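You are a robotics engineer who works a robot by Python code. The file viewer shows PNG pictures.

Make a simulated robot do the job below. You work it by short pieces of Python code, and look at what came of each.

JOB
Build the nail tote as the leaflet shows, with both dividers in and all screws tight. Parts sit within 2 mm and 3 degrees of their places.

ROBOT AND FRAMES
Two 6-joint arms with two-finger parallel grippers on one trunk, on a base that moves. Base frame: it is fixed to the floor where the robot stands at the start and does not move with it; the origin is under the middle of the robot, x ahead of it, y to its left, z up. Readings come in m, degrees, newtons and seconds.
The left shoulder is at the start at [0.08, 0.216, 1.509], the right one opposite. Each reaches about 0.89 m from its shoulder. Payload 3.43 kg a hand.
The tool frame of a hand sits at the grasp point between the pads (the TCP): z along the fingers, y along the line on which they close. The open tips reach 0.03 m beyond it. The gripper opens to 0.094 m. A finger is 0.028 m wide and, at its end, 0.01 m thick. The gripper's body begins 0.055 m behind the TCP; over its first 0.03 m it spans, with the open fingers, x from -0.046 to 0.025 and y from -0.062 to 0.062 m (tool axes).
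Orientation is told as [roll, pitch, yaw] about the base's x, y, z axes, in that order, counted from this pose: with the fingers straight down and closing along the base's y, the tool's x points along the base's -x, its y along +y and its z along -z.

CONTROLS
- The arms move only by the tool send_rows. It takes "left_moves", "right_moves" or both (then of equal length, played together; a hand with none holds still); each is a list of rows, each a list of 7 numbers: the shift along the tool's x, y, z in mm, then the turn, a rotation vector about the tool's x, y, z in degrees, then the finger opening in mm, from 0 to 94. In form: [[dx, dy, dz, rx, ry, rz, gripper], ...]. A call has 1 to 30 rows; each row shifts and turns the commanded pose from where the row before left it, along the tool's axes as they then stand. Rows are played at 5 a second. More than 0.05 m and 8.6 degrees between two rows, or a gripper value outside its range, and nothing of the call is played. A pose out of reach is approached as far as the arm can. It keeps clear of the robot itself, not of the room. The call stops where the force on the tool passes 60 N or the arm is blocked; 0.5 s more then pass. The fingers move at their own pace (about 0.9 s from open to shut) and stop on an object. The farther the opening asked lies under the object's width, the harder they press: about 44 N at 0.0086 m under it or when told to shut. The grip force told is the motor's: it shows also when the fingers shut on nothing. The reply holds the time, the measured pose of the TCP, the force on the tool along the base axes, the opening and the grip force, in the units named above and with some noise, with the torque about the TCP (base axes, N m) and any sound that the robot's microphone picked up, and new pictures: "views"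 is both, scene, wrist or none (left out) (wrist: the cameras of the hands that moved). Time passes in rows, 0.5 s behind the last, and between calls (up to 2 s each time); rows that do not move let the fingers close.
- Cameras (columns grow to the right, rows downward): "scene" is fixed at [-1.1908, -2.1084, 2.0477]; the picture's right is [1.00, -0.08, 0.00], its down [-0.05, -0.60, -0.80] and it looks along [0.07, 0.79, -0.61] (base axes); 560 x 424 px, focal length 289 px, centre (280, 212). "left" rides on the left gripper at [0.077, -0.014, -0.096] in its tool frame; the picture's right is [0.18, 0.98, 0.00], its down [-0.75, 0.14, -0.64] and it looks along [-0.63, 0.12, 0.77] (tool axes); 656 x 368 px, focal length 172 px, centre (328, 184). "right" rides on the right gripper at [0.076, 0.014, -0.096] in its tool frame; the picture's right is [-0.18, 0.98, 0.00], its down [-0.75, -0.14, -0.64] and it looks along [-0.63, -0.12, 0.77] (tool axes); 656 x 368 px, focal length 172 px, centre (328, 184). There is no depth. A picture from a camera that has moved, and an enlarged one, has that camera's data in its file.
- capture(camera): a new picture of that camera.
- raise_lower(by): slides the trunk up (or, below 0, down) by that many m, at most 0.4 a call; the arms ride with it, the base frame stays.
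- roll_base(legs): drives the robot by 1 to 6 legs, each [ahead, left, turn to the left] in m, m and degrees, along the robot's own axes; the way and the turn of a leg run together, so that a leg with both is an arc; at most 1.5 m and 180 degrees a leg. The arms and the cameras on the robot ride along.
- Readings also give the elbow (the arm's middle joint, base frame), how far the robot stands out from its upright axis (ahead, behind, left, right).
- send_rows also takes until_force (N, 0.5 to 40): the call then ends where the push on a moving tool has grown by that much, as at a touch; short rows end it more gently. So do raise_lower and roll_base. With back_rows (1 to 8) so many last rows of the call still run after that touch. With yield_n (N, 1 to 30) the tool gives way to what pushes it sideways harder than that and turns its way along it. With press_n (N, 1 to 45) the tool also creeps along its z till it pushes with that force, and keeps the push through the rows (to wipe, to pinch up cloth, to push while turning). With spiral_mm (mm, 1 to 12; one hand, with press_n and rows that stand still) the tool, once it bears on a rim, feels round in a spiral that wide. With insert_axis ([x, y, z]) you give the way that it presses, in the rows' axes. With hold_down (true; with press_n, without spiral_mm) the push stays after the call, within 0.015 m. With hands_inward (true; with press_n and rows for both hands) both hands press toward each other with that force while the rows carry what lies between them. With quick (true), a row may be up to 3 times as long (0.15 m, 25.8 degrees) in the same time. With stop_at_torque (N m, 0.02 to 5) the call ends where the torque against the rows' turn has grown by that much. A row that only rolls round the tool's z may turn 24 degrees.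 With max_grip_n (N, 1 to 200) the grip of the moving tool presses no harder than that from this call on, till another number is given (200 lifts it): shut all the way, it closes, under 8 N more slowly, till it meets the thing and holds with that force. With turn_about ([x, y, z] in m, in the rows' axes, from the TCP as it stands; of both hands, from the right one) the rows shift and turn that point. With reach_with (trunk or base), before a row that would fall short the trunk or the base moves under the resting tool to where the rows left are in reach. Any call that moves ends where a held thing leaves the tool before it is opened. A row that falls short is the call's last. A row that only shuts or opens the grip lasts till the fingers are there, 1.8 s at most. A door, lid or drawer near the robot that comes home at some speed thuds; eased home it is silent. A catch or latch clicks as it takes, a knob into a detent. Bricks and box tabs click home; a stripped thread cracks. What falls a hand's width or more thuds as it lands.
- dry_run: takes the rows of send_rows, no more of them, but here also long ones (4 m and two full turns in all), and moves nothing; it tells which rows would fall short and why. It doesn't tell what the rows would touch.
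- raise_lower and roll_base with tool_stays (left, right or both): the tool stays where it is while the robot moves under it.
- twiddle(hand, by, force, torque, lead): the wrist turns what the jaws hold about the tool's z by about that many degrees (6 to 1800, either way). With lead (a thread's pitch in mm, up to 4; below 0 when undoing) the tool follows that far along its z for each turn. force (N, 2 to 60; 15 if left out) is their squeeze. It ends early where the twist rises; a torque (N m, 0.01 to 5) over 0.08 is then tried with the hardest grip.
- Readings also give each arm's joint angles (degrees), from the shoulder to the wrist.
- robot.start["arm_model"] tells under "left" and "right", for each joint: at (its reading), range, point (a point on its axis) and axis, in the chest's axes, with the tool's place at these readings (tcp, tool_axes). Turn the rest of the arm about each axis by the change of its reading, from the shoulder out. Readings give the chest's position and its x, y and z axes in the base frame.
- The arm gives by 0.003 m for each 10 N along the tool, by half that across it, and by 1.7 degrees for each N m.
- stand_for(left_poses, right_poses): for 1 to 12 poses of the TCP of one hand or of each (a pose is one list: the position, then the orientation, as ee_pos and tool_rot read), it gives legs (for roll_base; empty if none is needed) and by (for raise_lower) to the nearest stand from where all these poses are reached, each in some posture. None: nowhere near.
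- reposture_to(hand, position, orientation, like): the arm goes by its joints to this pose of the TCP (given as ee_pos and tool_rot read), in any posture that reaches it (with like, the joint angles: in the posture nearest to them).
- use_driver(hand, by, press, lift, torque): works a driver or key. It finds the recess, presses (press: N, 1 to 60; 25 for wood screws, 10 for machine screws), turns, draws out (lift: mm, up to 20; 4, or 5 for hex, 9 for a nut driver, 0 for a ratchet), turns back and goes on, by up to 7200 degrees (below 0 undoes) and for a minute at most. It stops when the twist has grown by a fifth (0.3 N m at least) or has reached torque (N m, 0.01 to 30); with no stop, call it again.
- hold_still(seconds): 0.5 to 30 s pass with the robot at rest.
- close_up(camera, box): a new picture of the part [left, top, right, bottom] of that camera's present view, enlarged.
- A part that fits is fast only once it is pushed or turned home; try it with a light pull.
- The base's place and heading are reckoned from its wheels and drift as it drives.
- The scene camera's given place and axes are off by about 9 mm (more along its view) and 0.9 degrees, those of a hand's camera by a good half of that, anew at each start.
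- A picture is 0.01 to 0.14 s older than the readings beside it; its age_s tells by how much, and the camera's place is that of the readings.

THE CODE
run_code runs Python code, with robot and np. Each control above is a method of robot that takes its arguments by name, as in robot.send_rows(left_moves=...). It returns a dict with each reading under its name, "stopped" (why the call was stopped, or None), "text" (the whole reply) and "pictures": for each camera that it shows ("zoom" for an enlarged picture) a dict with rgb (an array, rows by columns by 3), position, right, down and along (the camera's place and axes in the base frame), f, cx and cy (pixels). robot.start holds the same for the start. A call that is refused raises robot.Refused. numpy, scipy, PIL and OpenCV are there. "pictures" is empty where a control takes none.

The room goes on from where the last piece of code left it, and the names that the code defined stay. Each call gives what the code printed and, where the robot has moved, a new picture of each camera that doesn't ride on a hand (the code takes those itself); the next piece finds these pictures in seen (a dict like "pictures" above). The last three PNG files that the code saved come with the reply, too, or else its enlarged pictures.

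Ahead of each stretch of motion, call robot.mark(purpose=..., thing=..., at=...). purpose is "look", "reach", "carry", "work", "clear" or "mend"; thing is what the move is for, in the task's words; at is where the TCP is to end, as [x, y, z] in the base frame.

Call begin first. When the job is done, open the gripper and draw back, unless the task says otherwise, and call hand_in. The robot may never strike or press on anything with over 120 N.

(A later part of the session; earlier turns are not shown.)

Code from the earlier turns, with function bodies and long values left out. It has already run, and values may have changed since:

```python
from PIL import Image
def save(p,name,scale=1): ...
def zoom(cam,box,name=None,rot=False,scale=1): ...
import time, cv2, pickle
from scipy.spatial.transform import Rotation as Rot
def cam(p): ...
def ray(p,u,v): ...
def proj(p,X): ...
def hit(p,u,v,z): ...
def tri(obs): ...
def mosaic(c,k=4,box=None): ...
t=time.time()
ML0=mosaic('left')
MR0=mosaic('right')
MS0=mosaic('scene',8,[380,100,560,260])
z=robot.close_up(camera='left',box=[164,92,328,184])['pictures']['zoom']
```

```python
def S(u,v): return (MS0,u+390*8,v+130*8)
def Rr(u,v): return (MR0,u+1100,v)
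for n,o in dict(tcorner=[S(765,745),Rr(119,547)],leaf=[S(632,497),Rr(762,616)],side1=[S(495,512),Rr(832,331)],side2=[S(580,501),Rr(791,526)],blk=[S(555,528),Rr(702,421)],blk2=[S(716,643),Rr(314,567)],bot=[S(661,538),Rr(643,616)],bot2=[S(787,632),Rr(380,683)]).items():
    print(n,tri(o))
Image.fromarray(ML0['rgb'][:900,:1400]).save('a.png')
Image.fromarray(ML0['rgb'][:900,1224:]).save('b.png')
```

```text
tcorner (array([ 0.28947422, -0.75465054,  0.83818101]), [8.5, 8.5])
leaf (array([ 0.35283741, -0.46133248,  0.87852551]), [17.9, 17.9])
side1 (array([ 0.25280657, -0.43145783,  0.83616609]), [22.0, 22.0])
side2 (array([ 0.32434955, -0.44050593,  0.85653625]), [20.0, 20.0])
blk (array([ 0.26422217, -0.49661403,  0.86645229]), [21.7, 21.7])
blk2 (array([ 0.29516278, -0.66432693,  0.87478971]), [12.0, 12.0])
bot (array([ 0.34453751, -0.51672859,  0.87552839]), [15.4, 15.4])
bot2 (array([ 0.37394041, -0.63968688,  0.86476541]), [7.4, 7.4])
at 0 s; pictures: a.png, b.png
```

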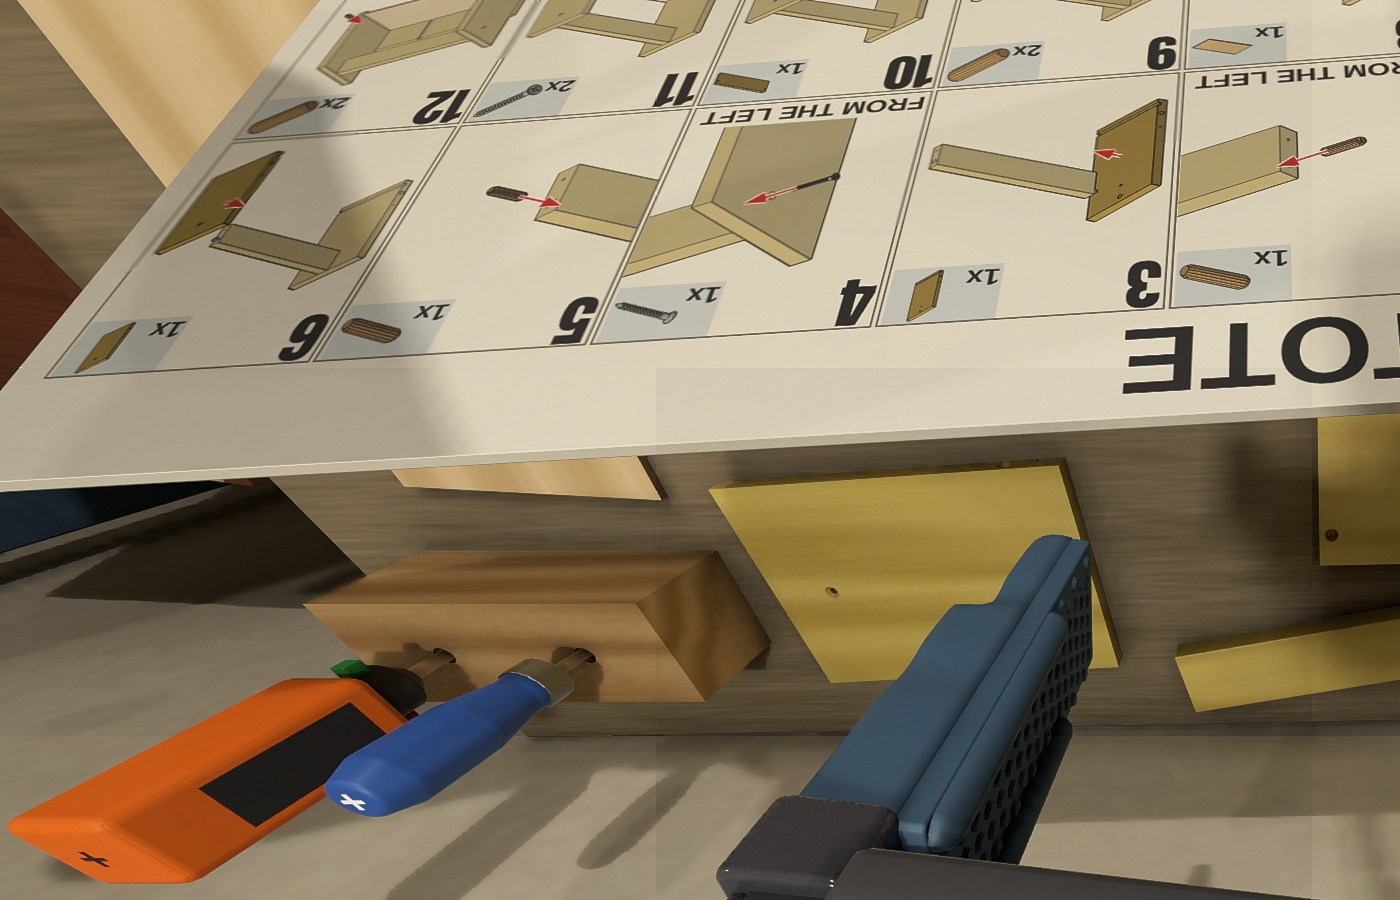

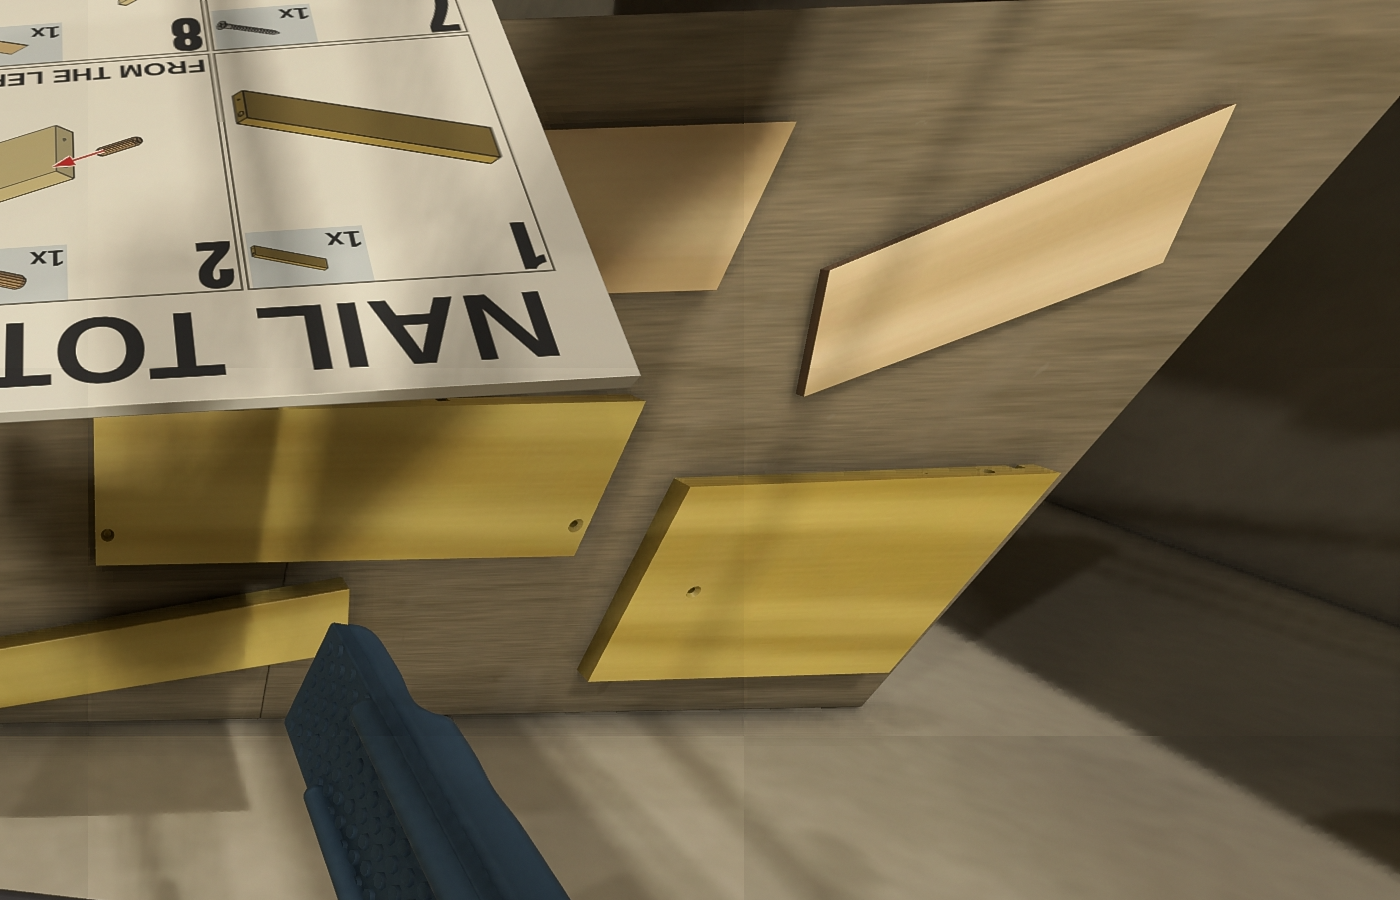

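```python
from scipy.optimize import least_squares
def Ll(u,v): return (ML0,u,v)
def L2(u,v): return (ML0,u+1224,v)
def adj(p,x):
    q=dict(p); R=Rot.from_rotvec(x[3:6]).as_matrix()
    q['position']=np.array(p['position'])+x[:3]
    for k in('right','down','along'): q[k]=R@np.array(p[k])
    return q
ties=dict(tcorner=[S(765,745),Rr(119,547)],leaf=[S(632,497),Rr(762,616)],side1=[S(495,512),Rr(832,331)],side2=[S(580,501),Rr(791,526)],blk=[S(555,528),Rr(702,421)],blk2=[S(716,643),Rr(314,567)],bot=[S(661,538),Rr(643,616)],bot2=[S(787,632),Rr(380,683)],
 drvtop=[S(1227,348),Ll(95,858)],bluetop=[S(1113,333),Ll(353,801)],holder=[S(961,430),Ll(638,603)],holder2=[S(1147,540),Ll(305,604)],bot3=[S(913,498),Ll(661,499)],bot4=[S(1047,588),Ll(404,486)],
 endA=[S(868,469),Ll(710,490)],endB=[S(358,160),L2(690,487)],endBh=[S(383,138),L2(694,591)],div=[S(299,157),L2(805,396)],div2=[S(276,171),L2(829,269)],div3=[S(159,132),L2(1235,104)],div4=[S(264,198),L2(795,122)],
 n12=[Rr(1131,888),Ll(440,106)],n11=[Rr(1340,843),Ll(675,89)],s2=[S(357,182),L2(645,402)])
known=[((0.2414,-0.7052-0.052,1.0248),S(797,518)),((0.2414,-0.7052+0.052,1.0248),S(711,446)),((0.5269,-0.0729-0.052,1.092),S(669,82)),((0.5269,-0.0729+0.052,1.092),S(604,41))]
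cams=[MS0,ML0,MR0]
names=list(ties)
def idx(p): return [i for i,c in enumerate(cams) if c is p][0]
def res(x):
    cs=[adj(c,x[6*i:6*i+6]) for i,c in enumerate(cams)]
    r=[]
    for i in range(3):
        s=1 if i==0 else .55
        r+=list(x[6*i:6*i+3]/(0.009*s))+list(x[6*i+3:6*i+6]/np.radians(.7*s))
    for j,n in enumerate(names):
        X=x[18+3*j:21+3*j]
        for p,u,v in ties[n]: r+=list((proj(cs[idx(p)],X)-[u,v])/2.5)
    for X,(p,u,v) in known: r+=list((proj(cs[0],X)-[u,v])/4)
    return np.array(r)
x0=np.concatenate([np.zeros(18)]+[tri(ties[n])[0] for n in names])
sol=least_squares(res,x0,loss='soft_l1'); x=sol.x
np.set_printoptions(precision=4,suppress=True,linewidth=160)
print(x[:18].reshape(3,6)*[1000,1000,1000,57.3,57.3,57.3])
cs=[adj(c,x[6*i:6*i+6]) for i,c in enumerate(cams)]
for j,n in enumerate(names):
    X=x[18+3*j:21+3*j]; print(n,X,[np.round(proj(cs[idx(p)],X)-[u,v],1) for p,u,v in ties[n]])
scene_corr=x[:6].copy()
MSc,MLc,MRc=cs
def ortho(p,z,xr,yr,res=0.001,grid=0.05):
    xs=np.arange(xr[1],xr[0],-res); ys=np.arange(yr[1],yr[0],-res)
    Y,X=np.meshgrid(ys,xs); P=np.stack([X,Y,np.full_like(X,z)],-1)
    uv=proj(p,P).astype(np.float32)-0.5
    im=cv2.remap(np.asarray(p['rgb']).astype(np.uint8),uv[...,0],uv[...,1],cv2.INTER_CUBIC)
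    im[((P-p['position'])@p['along'])<=0]=0
    if grid:
        ov=im.copy()
        for gx in np.arange(np.ceil(xr[0]/grid)*grid,xr[1],grid):
            r=int(round((xr[1]-gx)/res)); cv2.line(ov,(0,r),(im.shape[1],r),(0,255,255),1); cv2.putText(im,'%.3f'%gx,(2,r-2),0,0.4,(255,0,0),1); cv2.putText(ov,'%.3f'%gx,(2,r-2),0,0.4,(255,0,0),1)
        for gy in np.arange(np.ceil(yr[0]/grid)*grid,yr[1],grid):
            c=int(round((yr[1]-gy)/res)); cv2.line(ov,(c,0),(c,im.shape[0]),(0,255,255),1); cv2.putText(im,'%.3f'%gy,(c+2,10),0,0.4,(255,0,0),1); cv2.putText(ov,'%.3f'%gy,(c+2,10),0,0.4,(255,0,0),1)
        im=cv2.addWeighted(im,.7,ov,.3,0)
    return im
```

```text
[[ 0.1151 -0.5383 -3.3    -0.3974  0.3951 -0.8825]
 [-0.4837  0.3653  1.6239 -0.0106  0.039   0.0432]
 [-2.0204  1.7068 -1.8669 -0.0797  0.0871 -0.1007]]
tcorner [ 0.3117 -0.7674  0.7975] [array([-0.8,  0.1]), array([-0.2,  0.6])]
leaf [ 0.4149 -0.4188  0.8077] [array([-1.5, -0.7]), array([-0.6,  0.6])]
side1 [ 0.2672 -0.4366  0.812 ] [array([0.3, 0.3]), array([ 0.1, -0.1])]
side2 [ 0.359  -0.423   0.8104] [array([-1.4, -1.1]), array([-0.6,  0.4])]
blk [ 0.2892 -0.4911  0.8277] [array([2.8, 1.8]), array([ 0.8, -0.6])]
blk2 [ 0.3275 -0.6657  0.8262] [array([ 2.2, -0. ]), array([ 0.4, -1.2])]
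bot [ 0.4045 -0.4828  0.8044] [array([-0.5, -0.1]), array([-0.2,  0.3])]
bot2 [ 0.4238 -0.6319  0.8049] [array([-0.3,  0.1]), array([-0.1,  0.3])]
drvtop [ 0.7714 -0.561   1.0281] [array([-0.8,  1.3]), array([-0.1,  0.8])]
bluetop [ 0.751  -0.4796  0.9982] [array([-0.7,  0.9]), array([-0.1,  0.6])]
holder [ 0.7094 -0.4318  0.8705] [array([ 0.2, -0.2]), array([ 0.1, -0.2])]
holder2 [ 0.7428 -0.6166  0.872 ] [array([ 2.8, -2.3]), array([ 0.6, -2.7])]
bot3 [ 0.6771 -0.4502  0.8071] [array([-1.6,  0.7]), array([-0.5,  1.2])]
bot4 [ 0.6959 -0.598   0.8077] [array([ 0.3, -0.2]), array([ 0.1, -0.3])]
endA [ 0.6591 -0.4101  0.8166] [array([ 1. , -0.5]), array([ 0.4, -0.7])]
endB [0.5268 0.2892 0.812 ] [array([0.5, 0.6]), array([ 0.3, -0. ])]
endBh [0.5856 0.3401 0.8138] [array([0.4, 0.5]), array([ 0.3, -0. ])]
div [0.472  0.3218 0.804 ] [array([0., 0.]), array([0., 0.])]
div2 [0.4197 0.2797 0.809 ] [array([-0.1, -0.2]), array([-0.1, -0. ])]
div3 [0.3345 0.4058 0.8061] [array([-0.3, -0.9]), array([-0.2, -0.1])]
div4 [0.3755 0.2204 0.8057] [array([-0.2, -0.3]), array([-0.1, -0. ])]
n12 [ 0.4816 -0.3323  0.958 ] [array([ 0.3, -1.3]), array([-0.4,  0.7])]
n11 [ 0.4652 -0.2655  0.9578] [array([-0.2,  0.7]), array([ 0.3, -0.4])]
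s2 [0.49   0.2273 0.8161] [array([0., 0.]), array([ 0., -0.])]
at 0 s; pictures: none, as the robot has not moved
```

```python
for n,p in zip('abc',[MSc,MLc,MRc]):
    Image.fromarray(ortho(p,0.806,(0.15,0.9),(-0.85,0.65))).save(n+'.png')
```

```text
at 0 s; pictures: a.png, b.png, c.png
```

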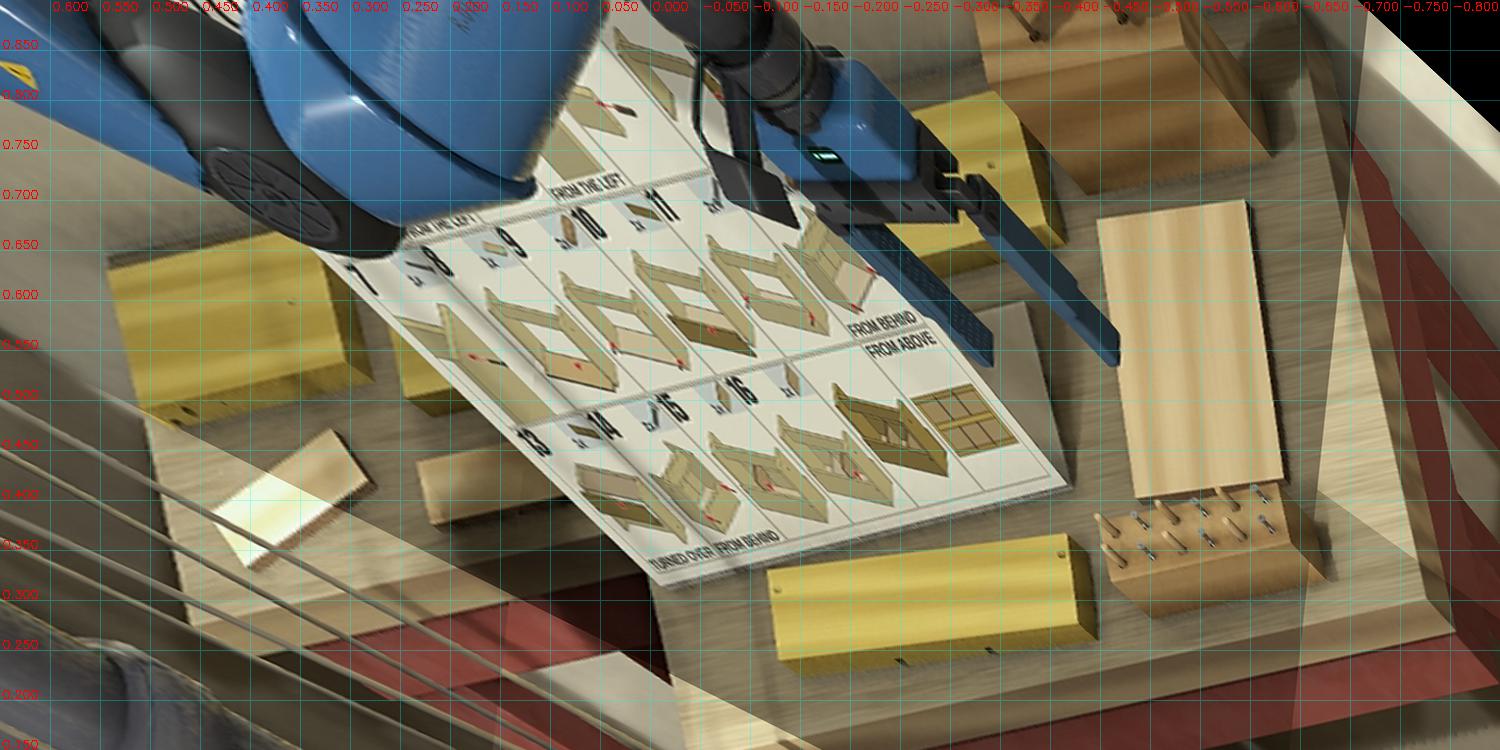

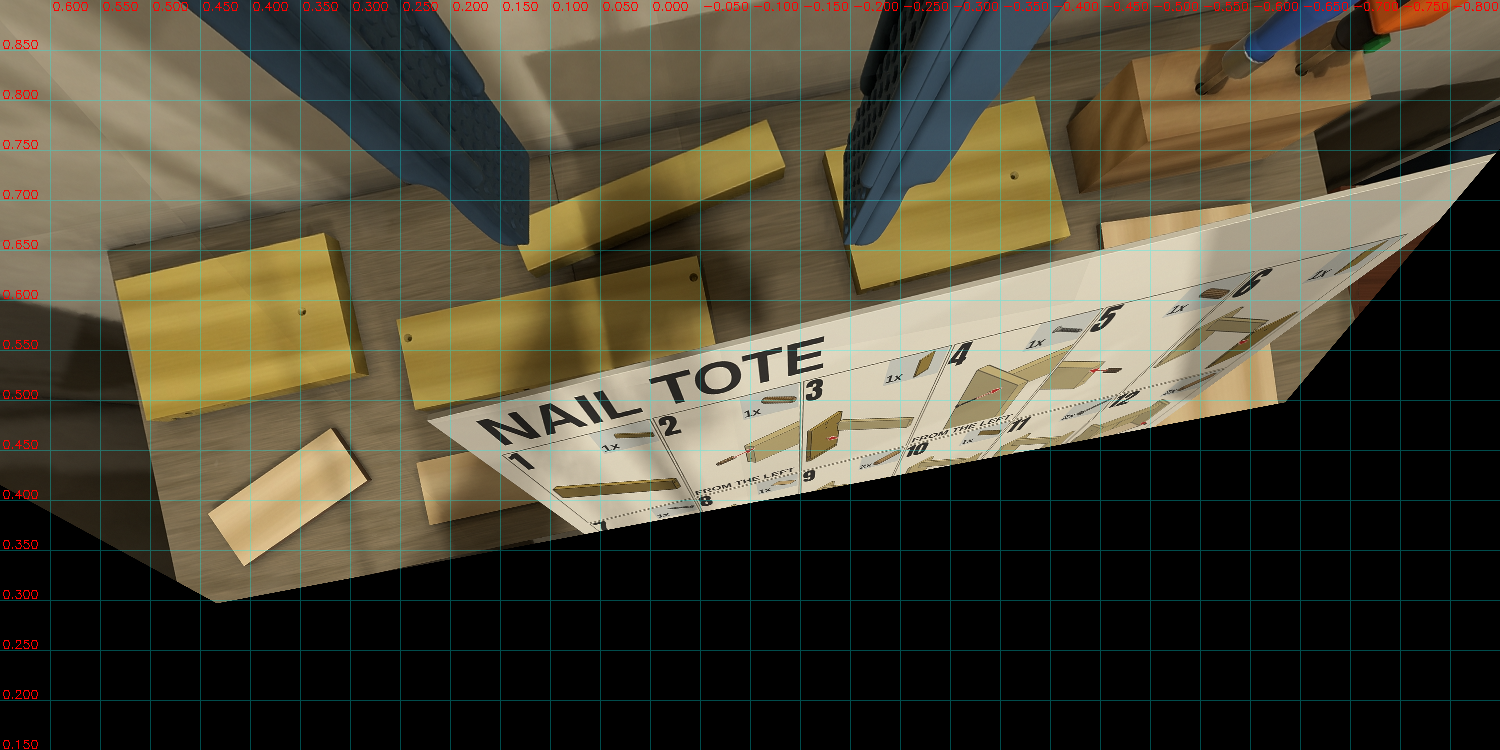

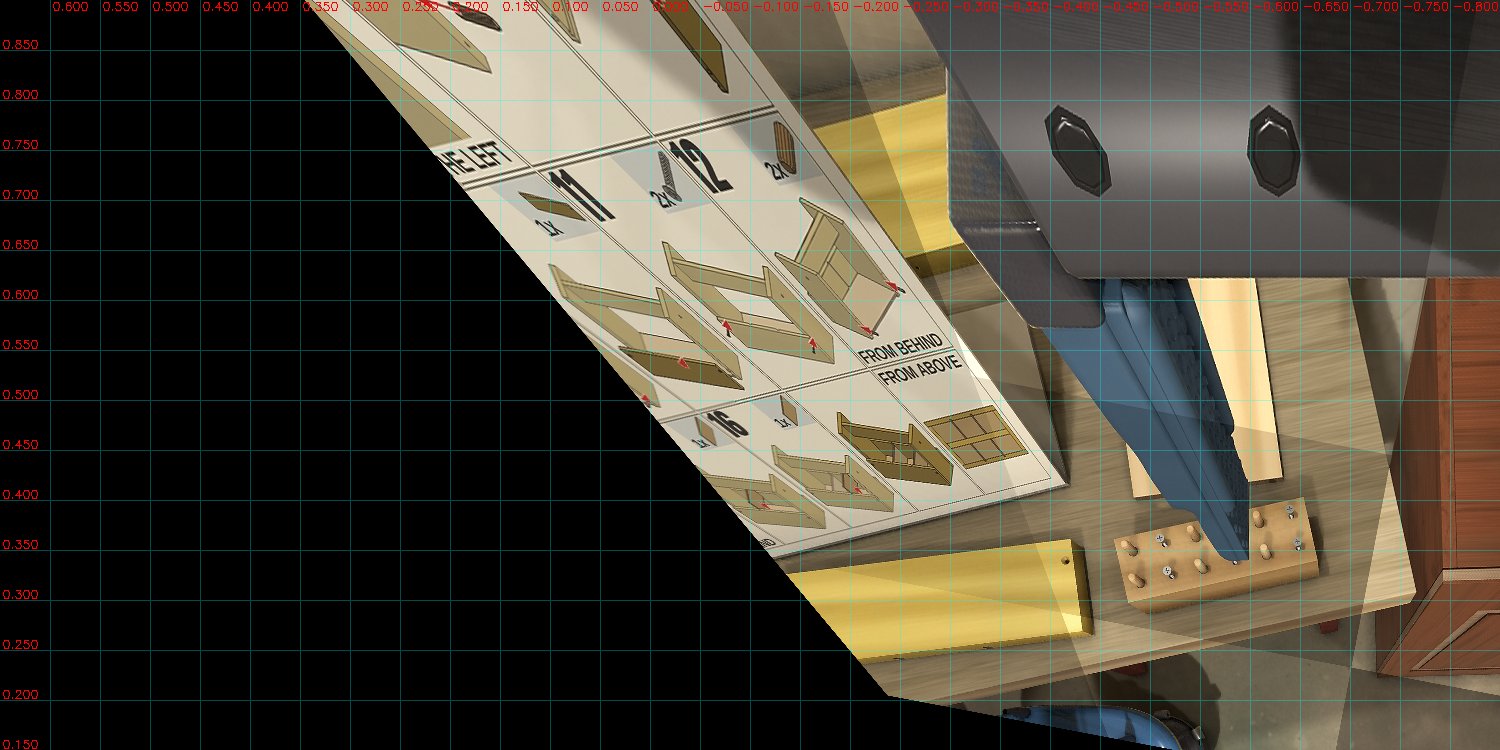

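```python
# leaflet plane
def cS(u,v): return (MSc,u+390*8,v+130*8)
P_br=x[18+3*names.index('leaf'):][:3]; P12=x[18+3*names.index('n12'):][:3]; P11=x[18+3*names.index('n11'):][:3]
P_bl=hit(*cS(314,298),0.806); print(P_bl,P_br)
eu=(P_br-P_bl); eu[2]=0; print(np.linalg.norm(eu),np.degrees(np.arctan2(eu[1],eu[0]))+90); eu/=np.linalg.norm(eu)
ev=(P12+P11)/2-P_br; ev-=eu*(ev@eu); ev/=np.linalg.norm(ev); print(ev,np.degrees(np.arcsin(ev[2])))
nl=np.cross(eu,ev)
def hitpl(p,u,v,P0,n):
    d=ray(p,u,v);o=np.array(p['position']);return o+d*((P0-o)@n)/(d@n)
print('top left',hitpl(MLc,1224+640,377,P_br,nl),'top right',hitpl(MLc,0,480,P_br,nl))
def planeview(p,P0,e1,e2,r1,r2,res):
    a=np.arange(r1[0],r1[1],res); b=np.arange(r2[1],r2[0],-res)
    A,B=np.meshgrid(a,b); P=P0+A[...,None]*e1+B[...,None]*e2
    uv=proj(p,P).astype(np.float32)-0.5
    return cv2.remap(np.asarray(p['rgb']).astype(np.uint8),uv[...,0],uv[...,1],cv2.INTER_CUBIC)
def zc(c,box,corr):
    return adj(cam(robot.close_up(camera=c,box=list(box))['pictures']['zoom']),corr)
z=zc('left',[330,0,440,62],x[6:12])
Image.fromarray(planeview(z,P_bl,eu,ev,(0,0.09),(0.17,0.25),0.0001)).save('a.png')
z=zc('left',[225,10,335,72],x[6:12])
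Image.fromarray(planeview(z,P_bl,eu,ev,(0.075,0.225),(0.17,0.25),0.0001)).save('b.png')
z=zc('right',[470,130,580,192],x[12:18])
Image.fromarray(planeview(z,P_bl,eu,ev,(0.27,0.425),(0.0,0.09),0.0001)).save('c.png')
```

```text
[ 0.3128 -0.0149  0.806 ] [ 0.4149 -0.4188  0.8077]
0.41655625283699693 14.195068527871186
[0.4821 0.1219 0.8676] 60.17989778308771
top left [0.4594 0.0234 1.0721] top right [ 0.5545 -0.3632  1.0677]
at 0 s; pictures: a.png, b.png, c.png
```

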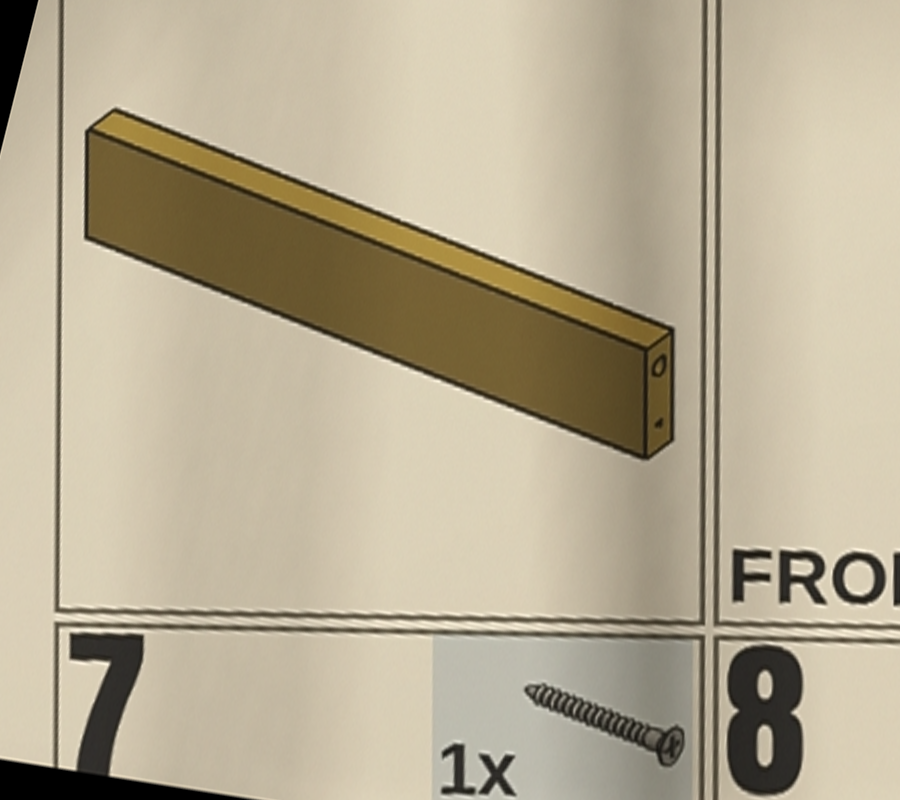

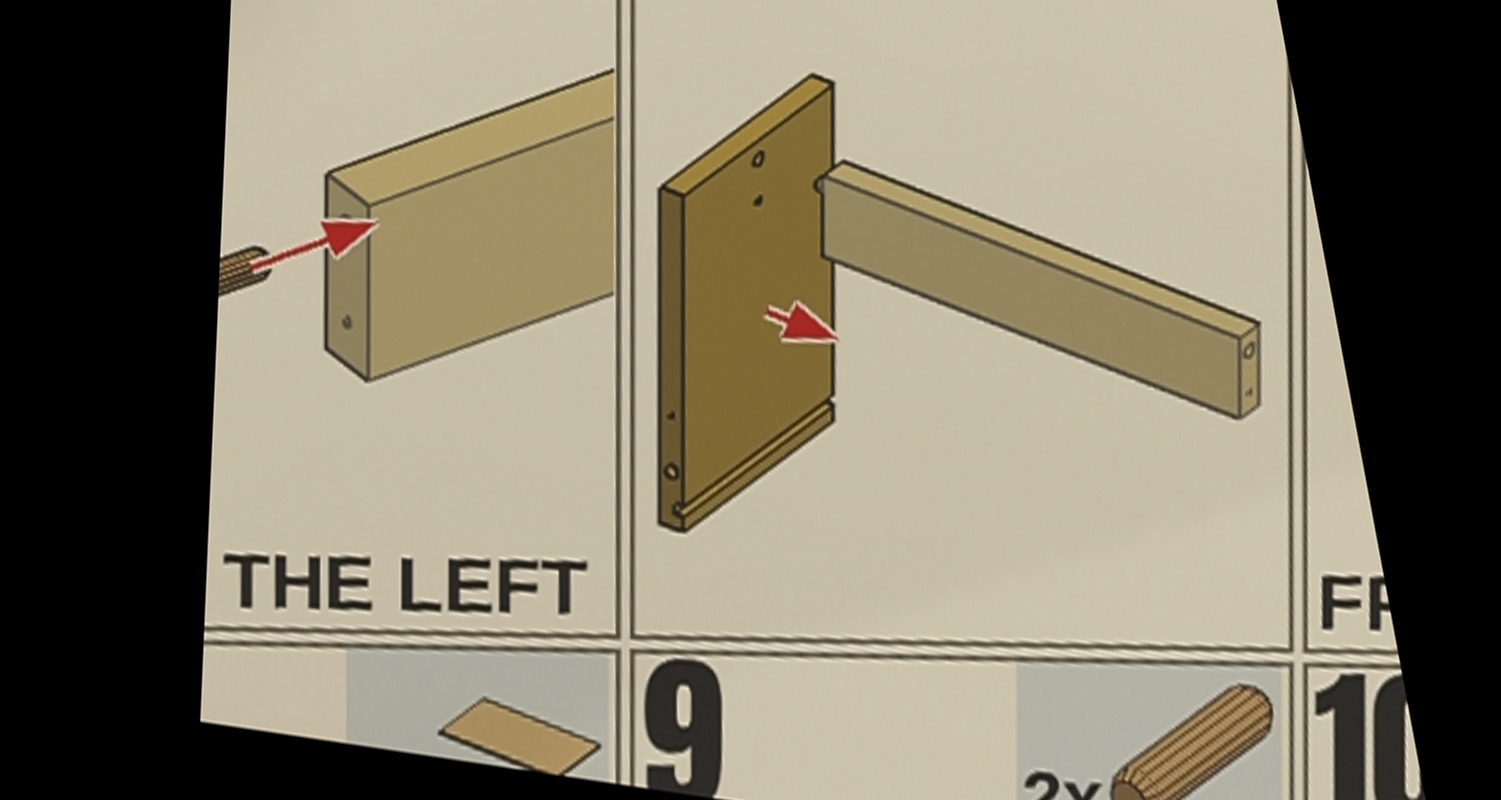

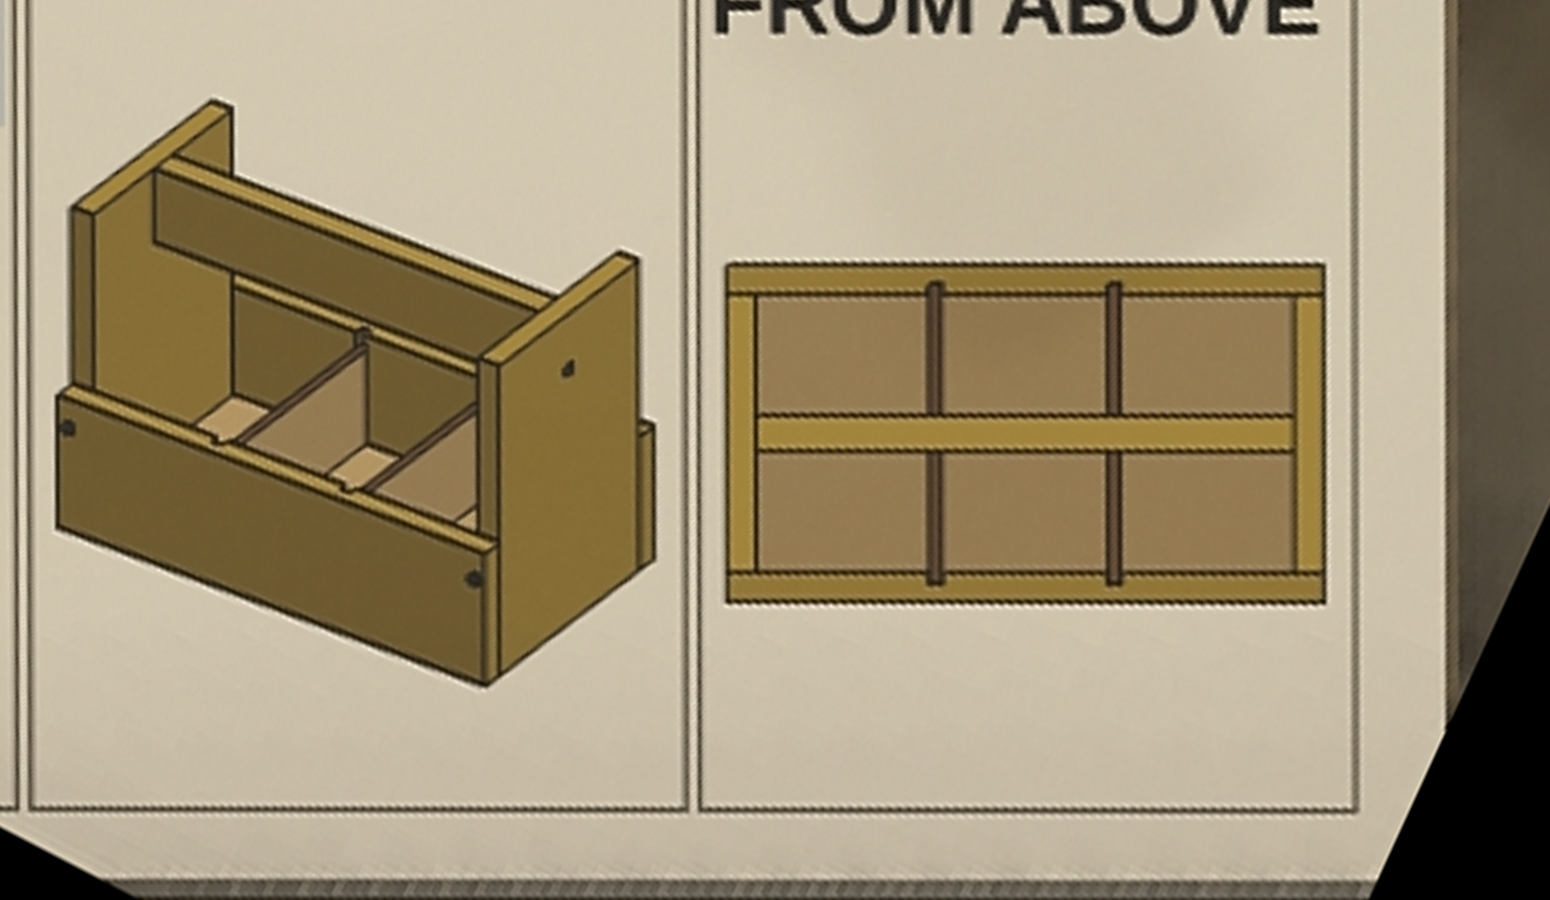

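```python
pa=zc('scene',[260,0,480,260],scene_corr); save(pa,'a.png',2)
pb=zc('scene',[420,190,560,370],scene_corr); save(pb,'b.png',2)
pc=zc('scene',[335,170,445,260],scene_corr); save(pc,'c.png',2)
```

```text
at 0 s; pictures: a.png, b.png, c.png
```

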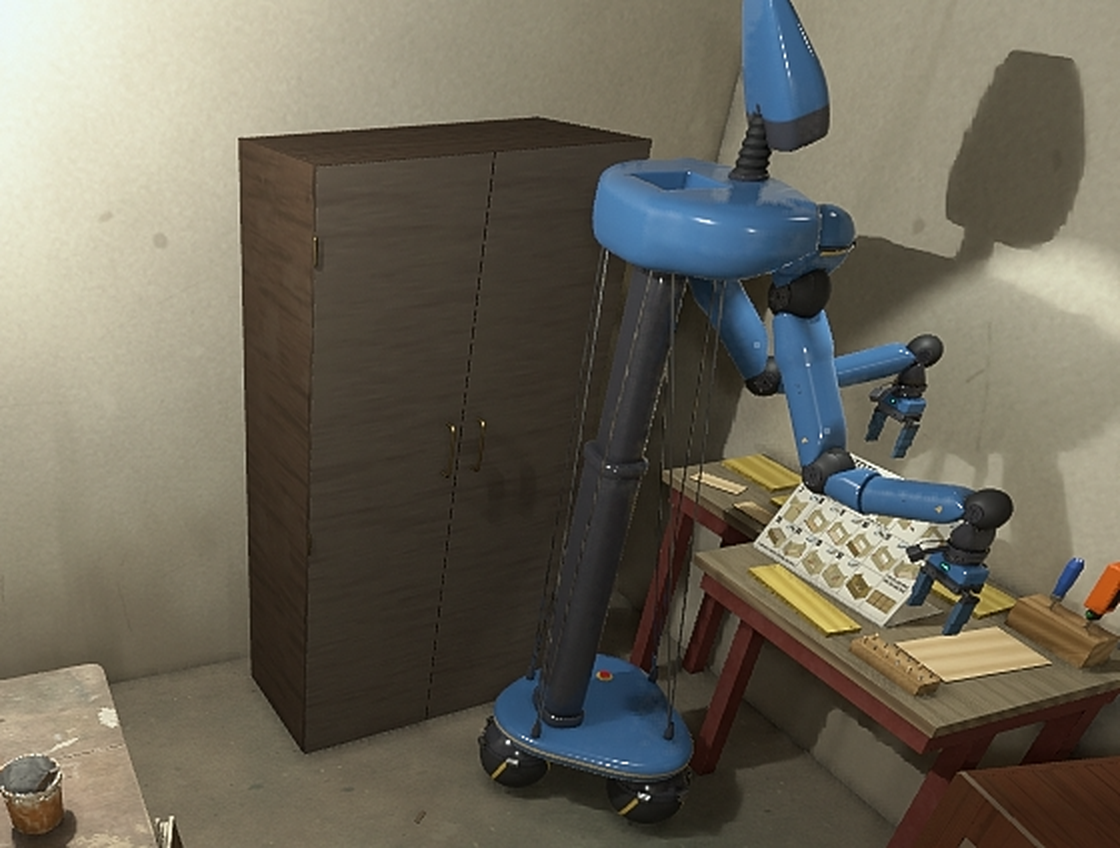

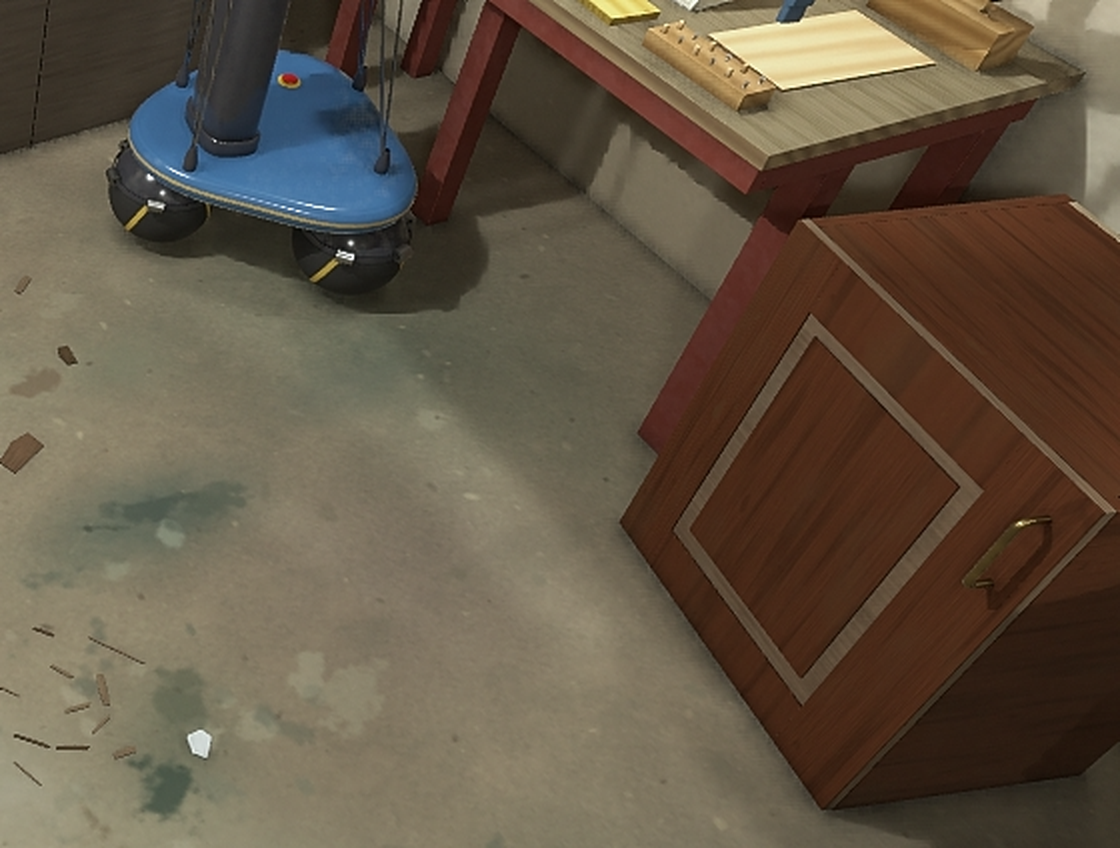

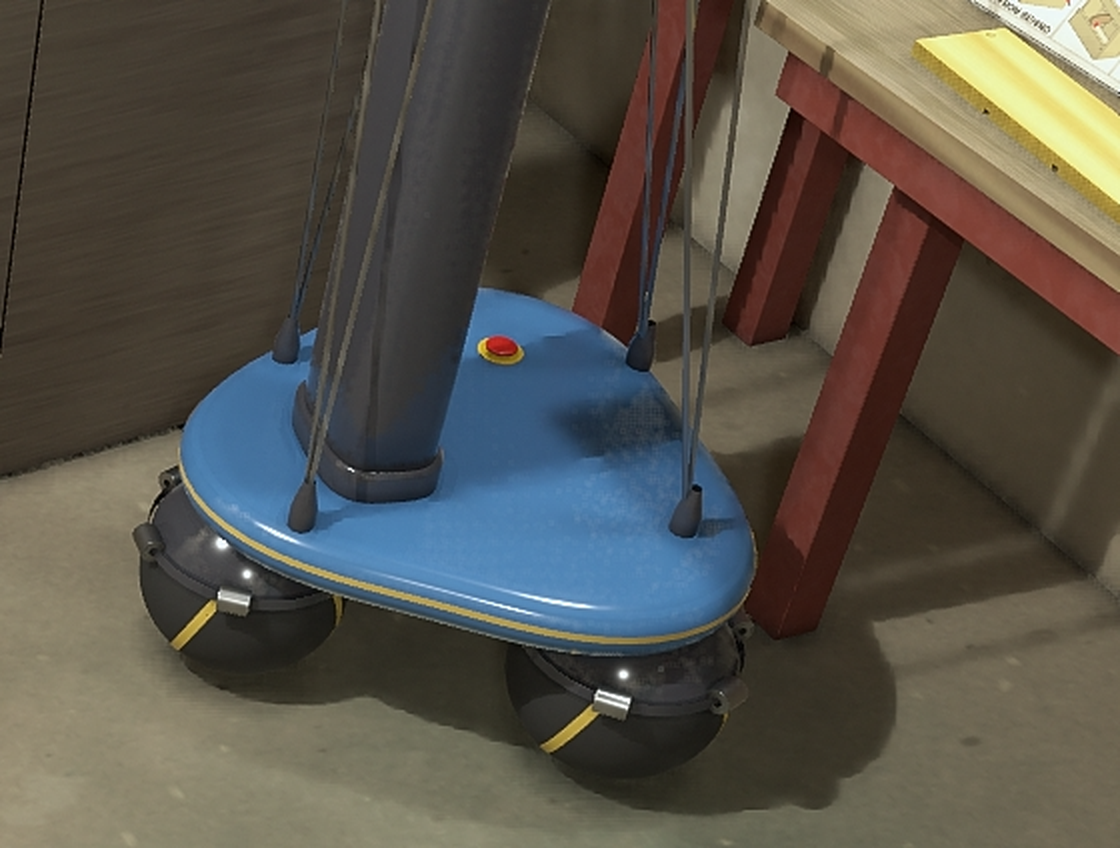

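```python
def h2(p,u,v,z): return hit(p,u/2,v/2,z)
print('wardrobe floor',h2(pa,305,751,0),h2(pa,252,676,0),h2(pa,428,718,0))
def vert(p,u,v,xy):
    d=ray(p,u,v);o=p['position'];t=((np.array(xy)-o[:2])@d[:2])/(d[:2]@d[:2]);return o+t*d
w=h2(pa,305,751,0); top=vert(pa,315/2,165/2,w[:2]); print('top',top,h2(pa,651,140,top[2]),h2(pa,540,118,top[2]))
c1=h2(pb,621,522,0);c2=h2(pb,826,809,0);c3=h2(pb,1083,773,0);print('cabinet',c1,c2,c3)
ct=vert(pb,803/2,220/2,c1[:2]);print(ct,h2(pb,1066,195,ct[2]),h2(pb,1112,513,ct[2]))
print('leg1',h2(pc,778,639,0),h2(pc,817,631,0),'leg2',h2(pc,752,345,0),h2(pc,787,339,0),'leg3',h2(pb,638,434,0))
print('wall',h2(pc,900,410,0),h2(pc,1100,575,0))
for z in (0.22,0.26):
  print('cables',z,h2(pc,683,535,z),h2(pc,640,369,z),h2(pc,301,530,z),h2(pc,285,361,z),'col',h2(pc,380,490,z))
print('wheel',h2(pc,622,680,0.1),h2(pc,240,575,0.1))
print('cable tops',[h2(pa,u,v,1.52) for u,v in [(606,250),(653,272),(672,277),(690,280),(722,280)]])
print('bench',hit(*cS(765,745),.798),hit(*cS(172,319),.798),hit(*cS(1301,603),.798),hit(*cS(93,116),.798),hit(*cS(342,73),.798))
print(hit(MLc,1224+860,708,.798),hit(MLc,1224+261,717,.798),hit(MLc,527,737,.798),hit(MRc,1100+119,547,.798),hit(MRc,1100+1400,12,.798))
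```

```text
wardrobe floor [-0.8509  0.1951  0.    ] [-0.9886  0.6231  0.    ] [-0.4108  0.3203  0.    ]
top [-0.8608  0.1965  1.6962] [0.0037 0.4405 1.6962] [-0.1282  0.8808  1.6962]
cabinet [ 0.3649 -0.8168  0.    ] [ 0.382  -1.3127  0.    ] [ 0.798  -1.3017  0.    ]
[ 0.3654 -0.8174  0.7155] [ 0.7799 -0.8069  0.7155] [ 0.3824 -1.3144  0.7155]
leg1 [ 0.3797 -0.0527  0.    ] [ 0.4281 -0.0448  0.    ] leg2 [0.5951 0.4679 0.    ] [0.6443 0.4753 0.    ] leg3 [ 0.5054 -0.6385  0.    ]
wall [0.7133 0.3223 0.    ] [0.7872 0.0109 0.    ]
cables 0.22 [ 0.186  -0.1143  0.22  ] [0.2603 0.161  0.22  ] [-0.1995 -0.0658  0.22  ] [-0.1242  0.2167  0.22  ] col [-0.0968 -0.0119  0.22  ]
cables 0.26 [ 0.1558 -0.1581  0.26  ] [0.2285 0.1112 0.26  ] [-0.2212 -0.1106  0.26  ] [-0.1476  0.1657  0.26  ] col [-0.1208 -0.0579  0.26  ]
wheel [ 0.1162 -0.1957  0.1   ] [-0.2231  0.0032  0.1   ]
cable tops [array([-0.1927,  0.1318,  1.52  ]), array([-0.1679, -0.0673,  1.52  ]), array([-0.1457, -0.1107,  1.52  ]), array([-0.1192, -0.1377,  1.52  ]), array([-0.0541, -0.1458,  1.52  ])]
bench [ 0.3117 -0.7678  0.798 ] [ 0.1476 -0.029   0.798 ] [ 0.9183 -0.6316  0.798 ] [0.2827 0.4736 0.798 ] [0.6581 0.5635 0.798 ]
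[0.6549 0.5558 0.798 ] [0.7498 0.1057 0.798 ] [ 0.9138 -0.644   0.798 ] [ 0.3111 -0.767   0.798 ] [ 0.2013 -0.2666  0.798 ]
at 0 s; pictures: none, as the robot has not moved
```

```python
open('kin.py','w').write('''
import numpy as np
from scipy.spatial.transform import Rotation as Rot
D=np.radians
def Rz(a): return Rot.from_euler('z',a,degrees=True).as_matrix()
def Ry(a): return Rot.from_euler('y',a,degrees=True).as_matrix()
def Rx(a): return Rot.from_euler('x',a,degrees=True).as_matrix()
def Ra(ax,a): ax=np.array(ax,float); return Rot.from_rotvec(ax/np.linalg.norm(ax)*D(a)).as_matrix()
R00=np.diag([-1.,1,-1])
def rpy2R(r): return Rot.from_euler('xyz',r,degrees=True).as_matrix()@R00
def R2rpy(R): return Rot.from_matrix(R@R00.T).as_euler('xyz',degrees=True)
def T(p=(0,0,0),R=None):
    M=np.eye(4); M[:3,3]=p
    if R is not None: M[:3,:3]=R
    return M
inv=np.linalg.inv
def unit(v): v=np.array(v,float); return v/np.linalg.norm(v)
def ap(M,P): return np.asarray(P,float)@M[:3,:3].T+M[:3,3]
def Rzx(z,x):
    z=unit(z); x=np.array(x,float); x=unit(x-z*(x@z)); return np.stack([x,np.cross(z,x),z],1)
L1,L2_,LT=0.3642,0.3197,0.205
O2,O4=5.86,-6.64
LIM=np.array([[-107,107],[-66,124],[2,147],[-164,164],[-115,115],[-172,172]])
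SG={'left':1,'right':-1}
def fk(h,q):
    s=SG[h]; S=np.array([0.0797,0.2156*s,0]); A=Rz(q[0]*s)
    E=S+A@Ry(-(q[1]+O2))@np.array([0,0,-L1])
    W=E+A@Ry(-(q[1]+q[2]+O4))@np.array([0,0,-L2_])
    F=A@Ry(-(q[1]+q[2]))
    R=F@Rz(q[3]*s)@Ry(-q[4])@Rz(q[5]*s)@R00
    return S,E,W,T(W+R[:,2]*LT,R),F
def ik(h,M):
    s=SG[h]; S=np.array([0.0797,0.2156*s,0]); W=M[:3,3]-M[:3,2]*LT; d=W-S
    out=[]
    n=np.linalg.norm(d)
    if n>L1+L2_-1e-4 or n<0.1: return out
    for flip in (0,1):
        az=np.degrees(np.arctan2(d[1],d[0]))+180*flip; az=(az+180)%360-180
        r=np.hypot(d[0],d[1])*(1-2*flip)
        th=np.degrees(np.arctan2(r,-d[2]))
        a=np.degrees(np.arccos(np.clip((L1**2+n*n-L2_**2)/(2*L1*n),-1,1))); b=np.degrees(np.arccos(np.clip((L2_**2+n*n-L1**2)/(2*L2_*n),-1,1)))
        q2=th-a-O2; q4=th+b-O4-q2
        F=Rz(az)@Ry(-(q2+q4)); X=F.T@M[:3,:3]@R00.T
        be=np.degrees(np.arccos(np.clip(X[2,2],-1,1))); al=np.degrees(np.arctan2(X[1,2],X[0,2])); ga=np.degrees(np.arctan2(X[2,1],-X[2,0]))
        for (u,v,w) in((al,be,ga),(al+180,-be,ga+180)):
            u=(u+180)%360-180; w=(w+180)%360-180
            out.append(np.array([az*s,q2,q4,u*s,-v,w*s]))
    return out
def margin(q): return float(np.min(np.minimum(q-LIM[:,0],LIM[:,1]-q)))
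''')
exec(open('kin.py').read())
st=robot.start
def q6(r,h): q=r[h+'_joint angles']; return np.array([q[0],q[1],q[3],q[4],q[5],q[6]])
def chest(r): return T(r['chest position'],np.array(r['chest axes']).T)
def pose(r,h): return T(r[h+'_ee_pos'],rpy2R(r[h+'_tool_rot']))
for h in('left','right'):
    S_,E_,W_,M_,F_=fk(h,q6(st,h)); print(ap(chest(st),E_),st[h+'_elbow'],(chest(st)@M_)[:3,3],st[h+'_ee_pos'],R2rpy(M_[:3,:3]))
    print(ik(h,inv(chest(st))@pose(st,h))[:2])
def drawbox(im,p,M,lo,hi,col=(255,0,0),sc=1):
    c=np.array([[a,b,c_] for a in(lo[0],hi[0]) for b in(lo[1],hi[1]) for c_ in(lo[2],hi[2])])
    P=ap(M,c)
    if np.any((P-p['position'])@p['along']<0.005): return
    uv=(proj(p,P)*sc-0.5)*16
    for i in range(8):
        for k in(1,2,4):
            if i&k==0: cv2.line(im,tuple(np.round(uv[i]).astype(int)),tuple(np.round(uv[i|k]).astype(int)),col,1,cv2.LINE_AA,4)
p=zc('scene',[455,140,525,200],scene_corr); im=cv2.resize(np.asarray(p['rgb']).astype(np.uint8),None,fx=2,fy=2,interpolation=cv2.INTER_CUBIC)
M=pose(st,'right')
drawbox(im,p,M,(-.046,-.062,-.085),(.025,.062,-.055),sc=2)
drawbox(im,p,M,(.06,-.005,-.135),(.11,.035,-.085),(0,255,0),sc=2)
drawbox(im,p,M,(-.014,.047,-.055),(.014,.057,.03),(255,255,0),sc=2)
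drawbox(im,p,M,(-.014,-.057,-.055),(.014,-.047,.03),(255,255,0),sc=2)
S_,E_,W_,M_,F_=fk('right',q6(st,'right'))
for X,r_ in((E_,.05),(W_,.05)):
    X=ap(chest(st),X); uv=proj(p,X)*2; cv2.circle(im,tuple(uv.astype(int)),int(2*p['f']*r_/((X-p['position'])@p['along'])),(255,0,255),1)
Image.fromarray(im).save('a.png')
save(zc('scene',[505,165,555,210],scene_corr),'b.png',2)
save(zc('left',[0,150,160,240],x[6:12]),'c.png',2)
```

```text
[0.2721 0.091  1.2259] [0.2709, 0.0909, 1.2238] [ 0.5265 -0.0739  1.1231] [0.5269, -0.0729, 1.1219] [-0.1302 -0.0349 -0.0426]
[array([ -32.774 ,   32.8371,   82.3633,    0.1296, -114.9922,   32.8288]), array([ -32.774 ,   32.8371,   82.3633, -179.8704,  114.9922, -147.1712])]
[ 0.1431 -0.4051  1.2045] [0.1421, -0.4037, 1.204] [ 0.2423 -0.7033  1.0558] [0.2414, -0.7052, 1.0548] [0.0949 0.0316 0.    ]
[array([  71.778 ,   27.5151,   78.9633,    0.0402, -106.559 ,  -71.7666]), array([  71.778 ,   27.5151,   78.9633, -179.9598,  106.559 ,  108.2334])]
at 0 s; pictures: a.png, b.png, c.png
```

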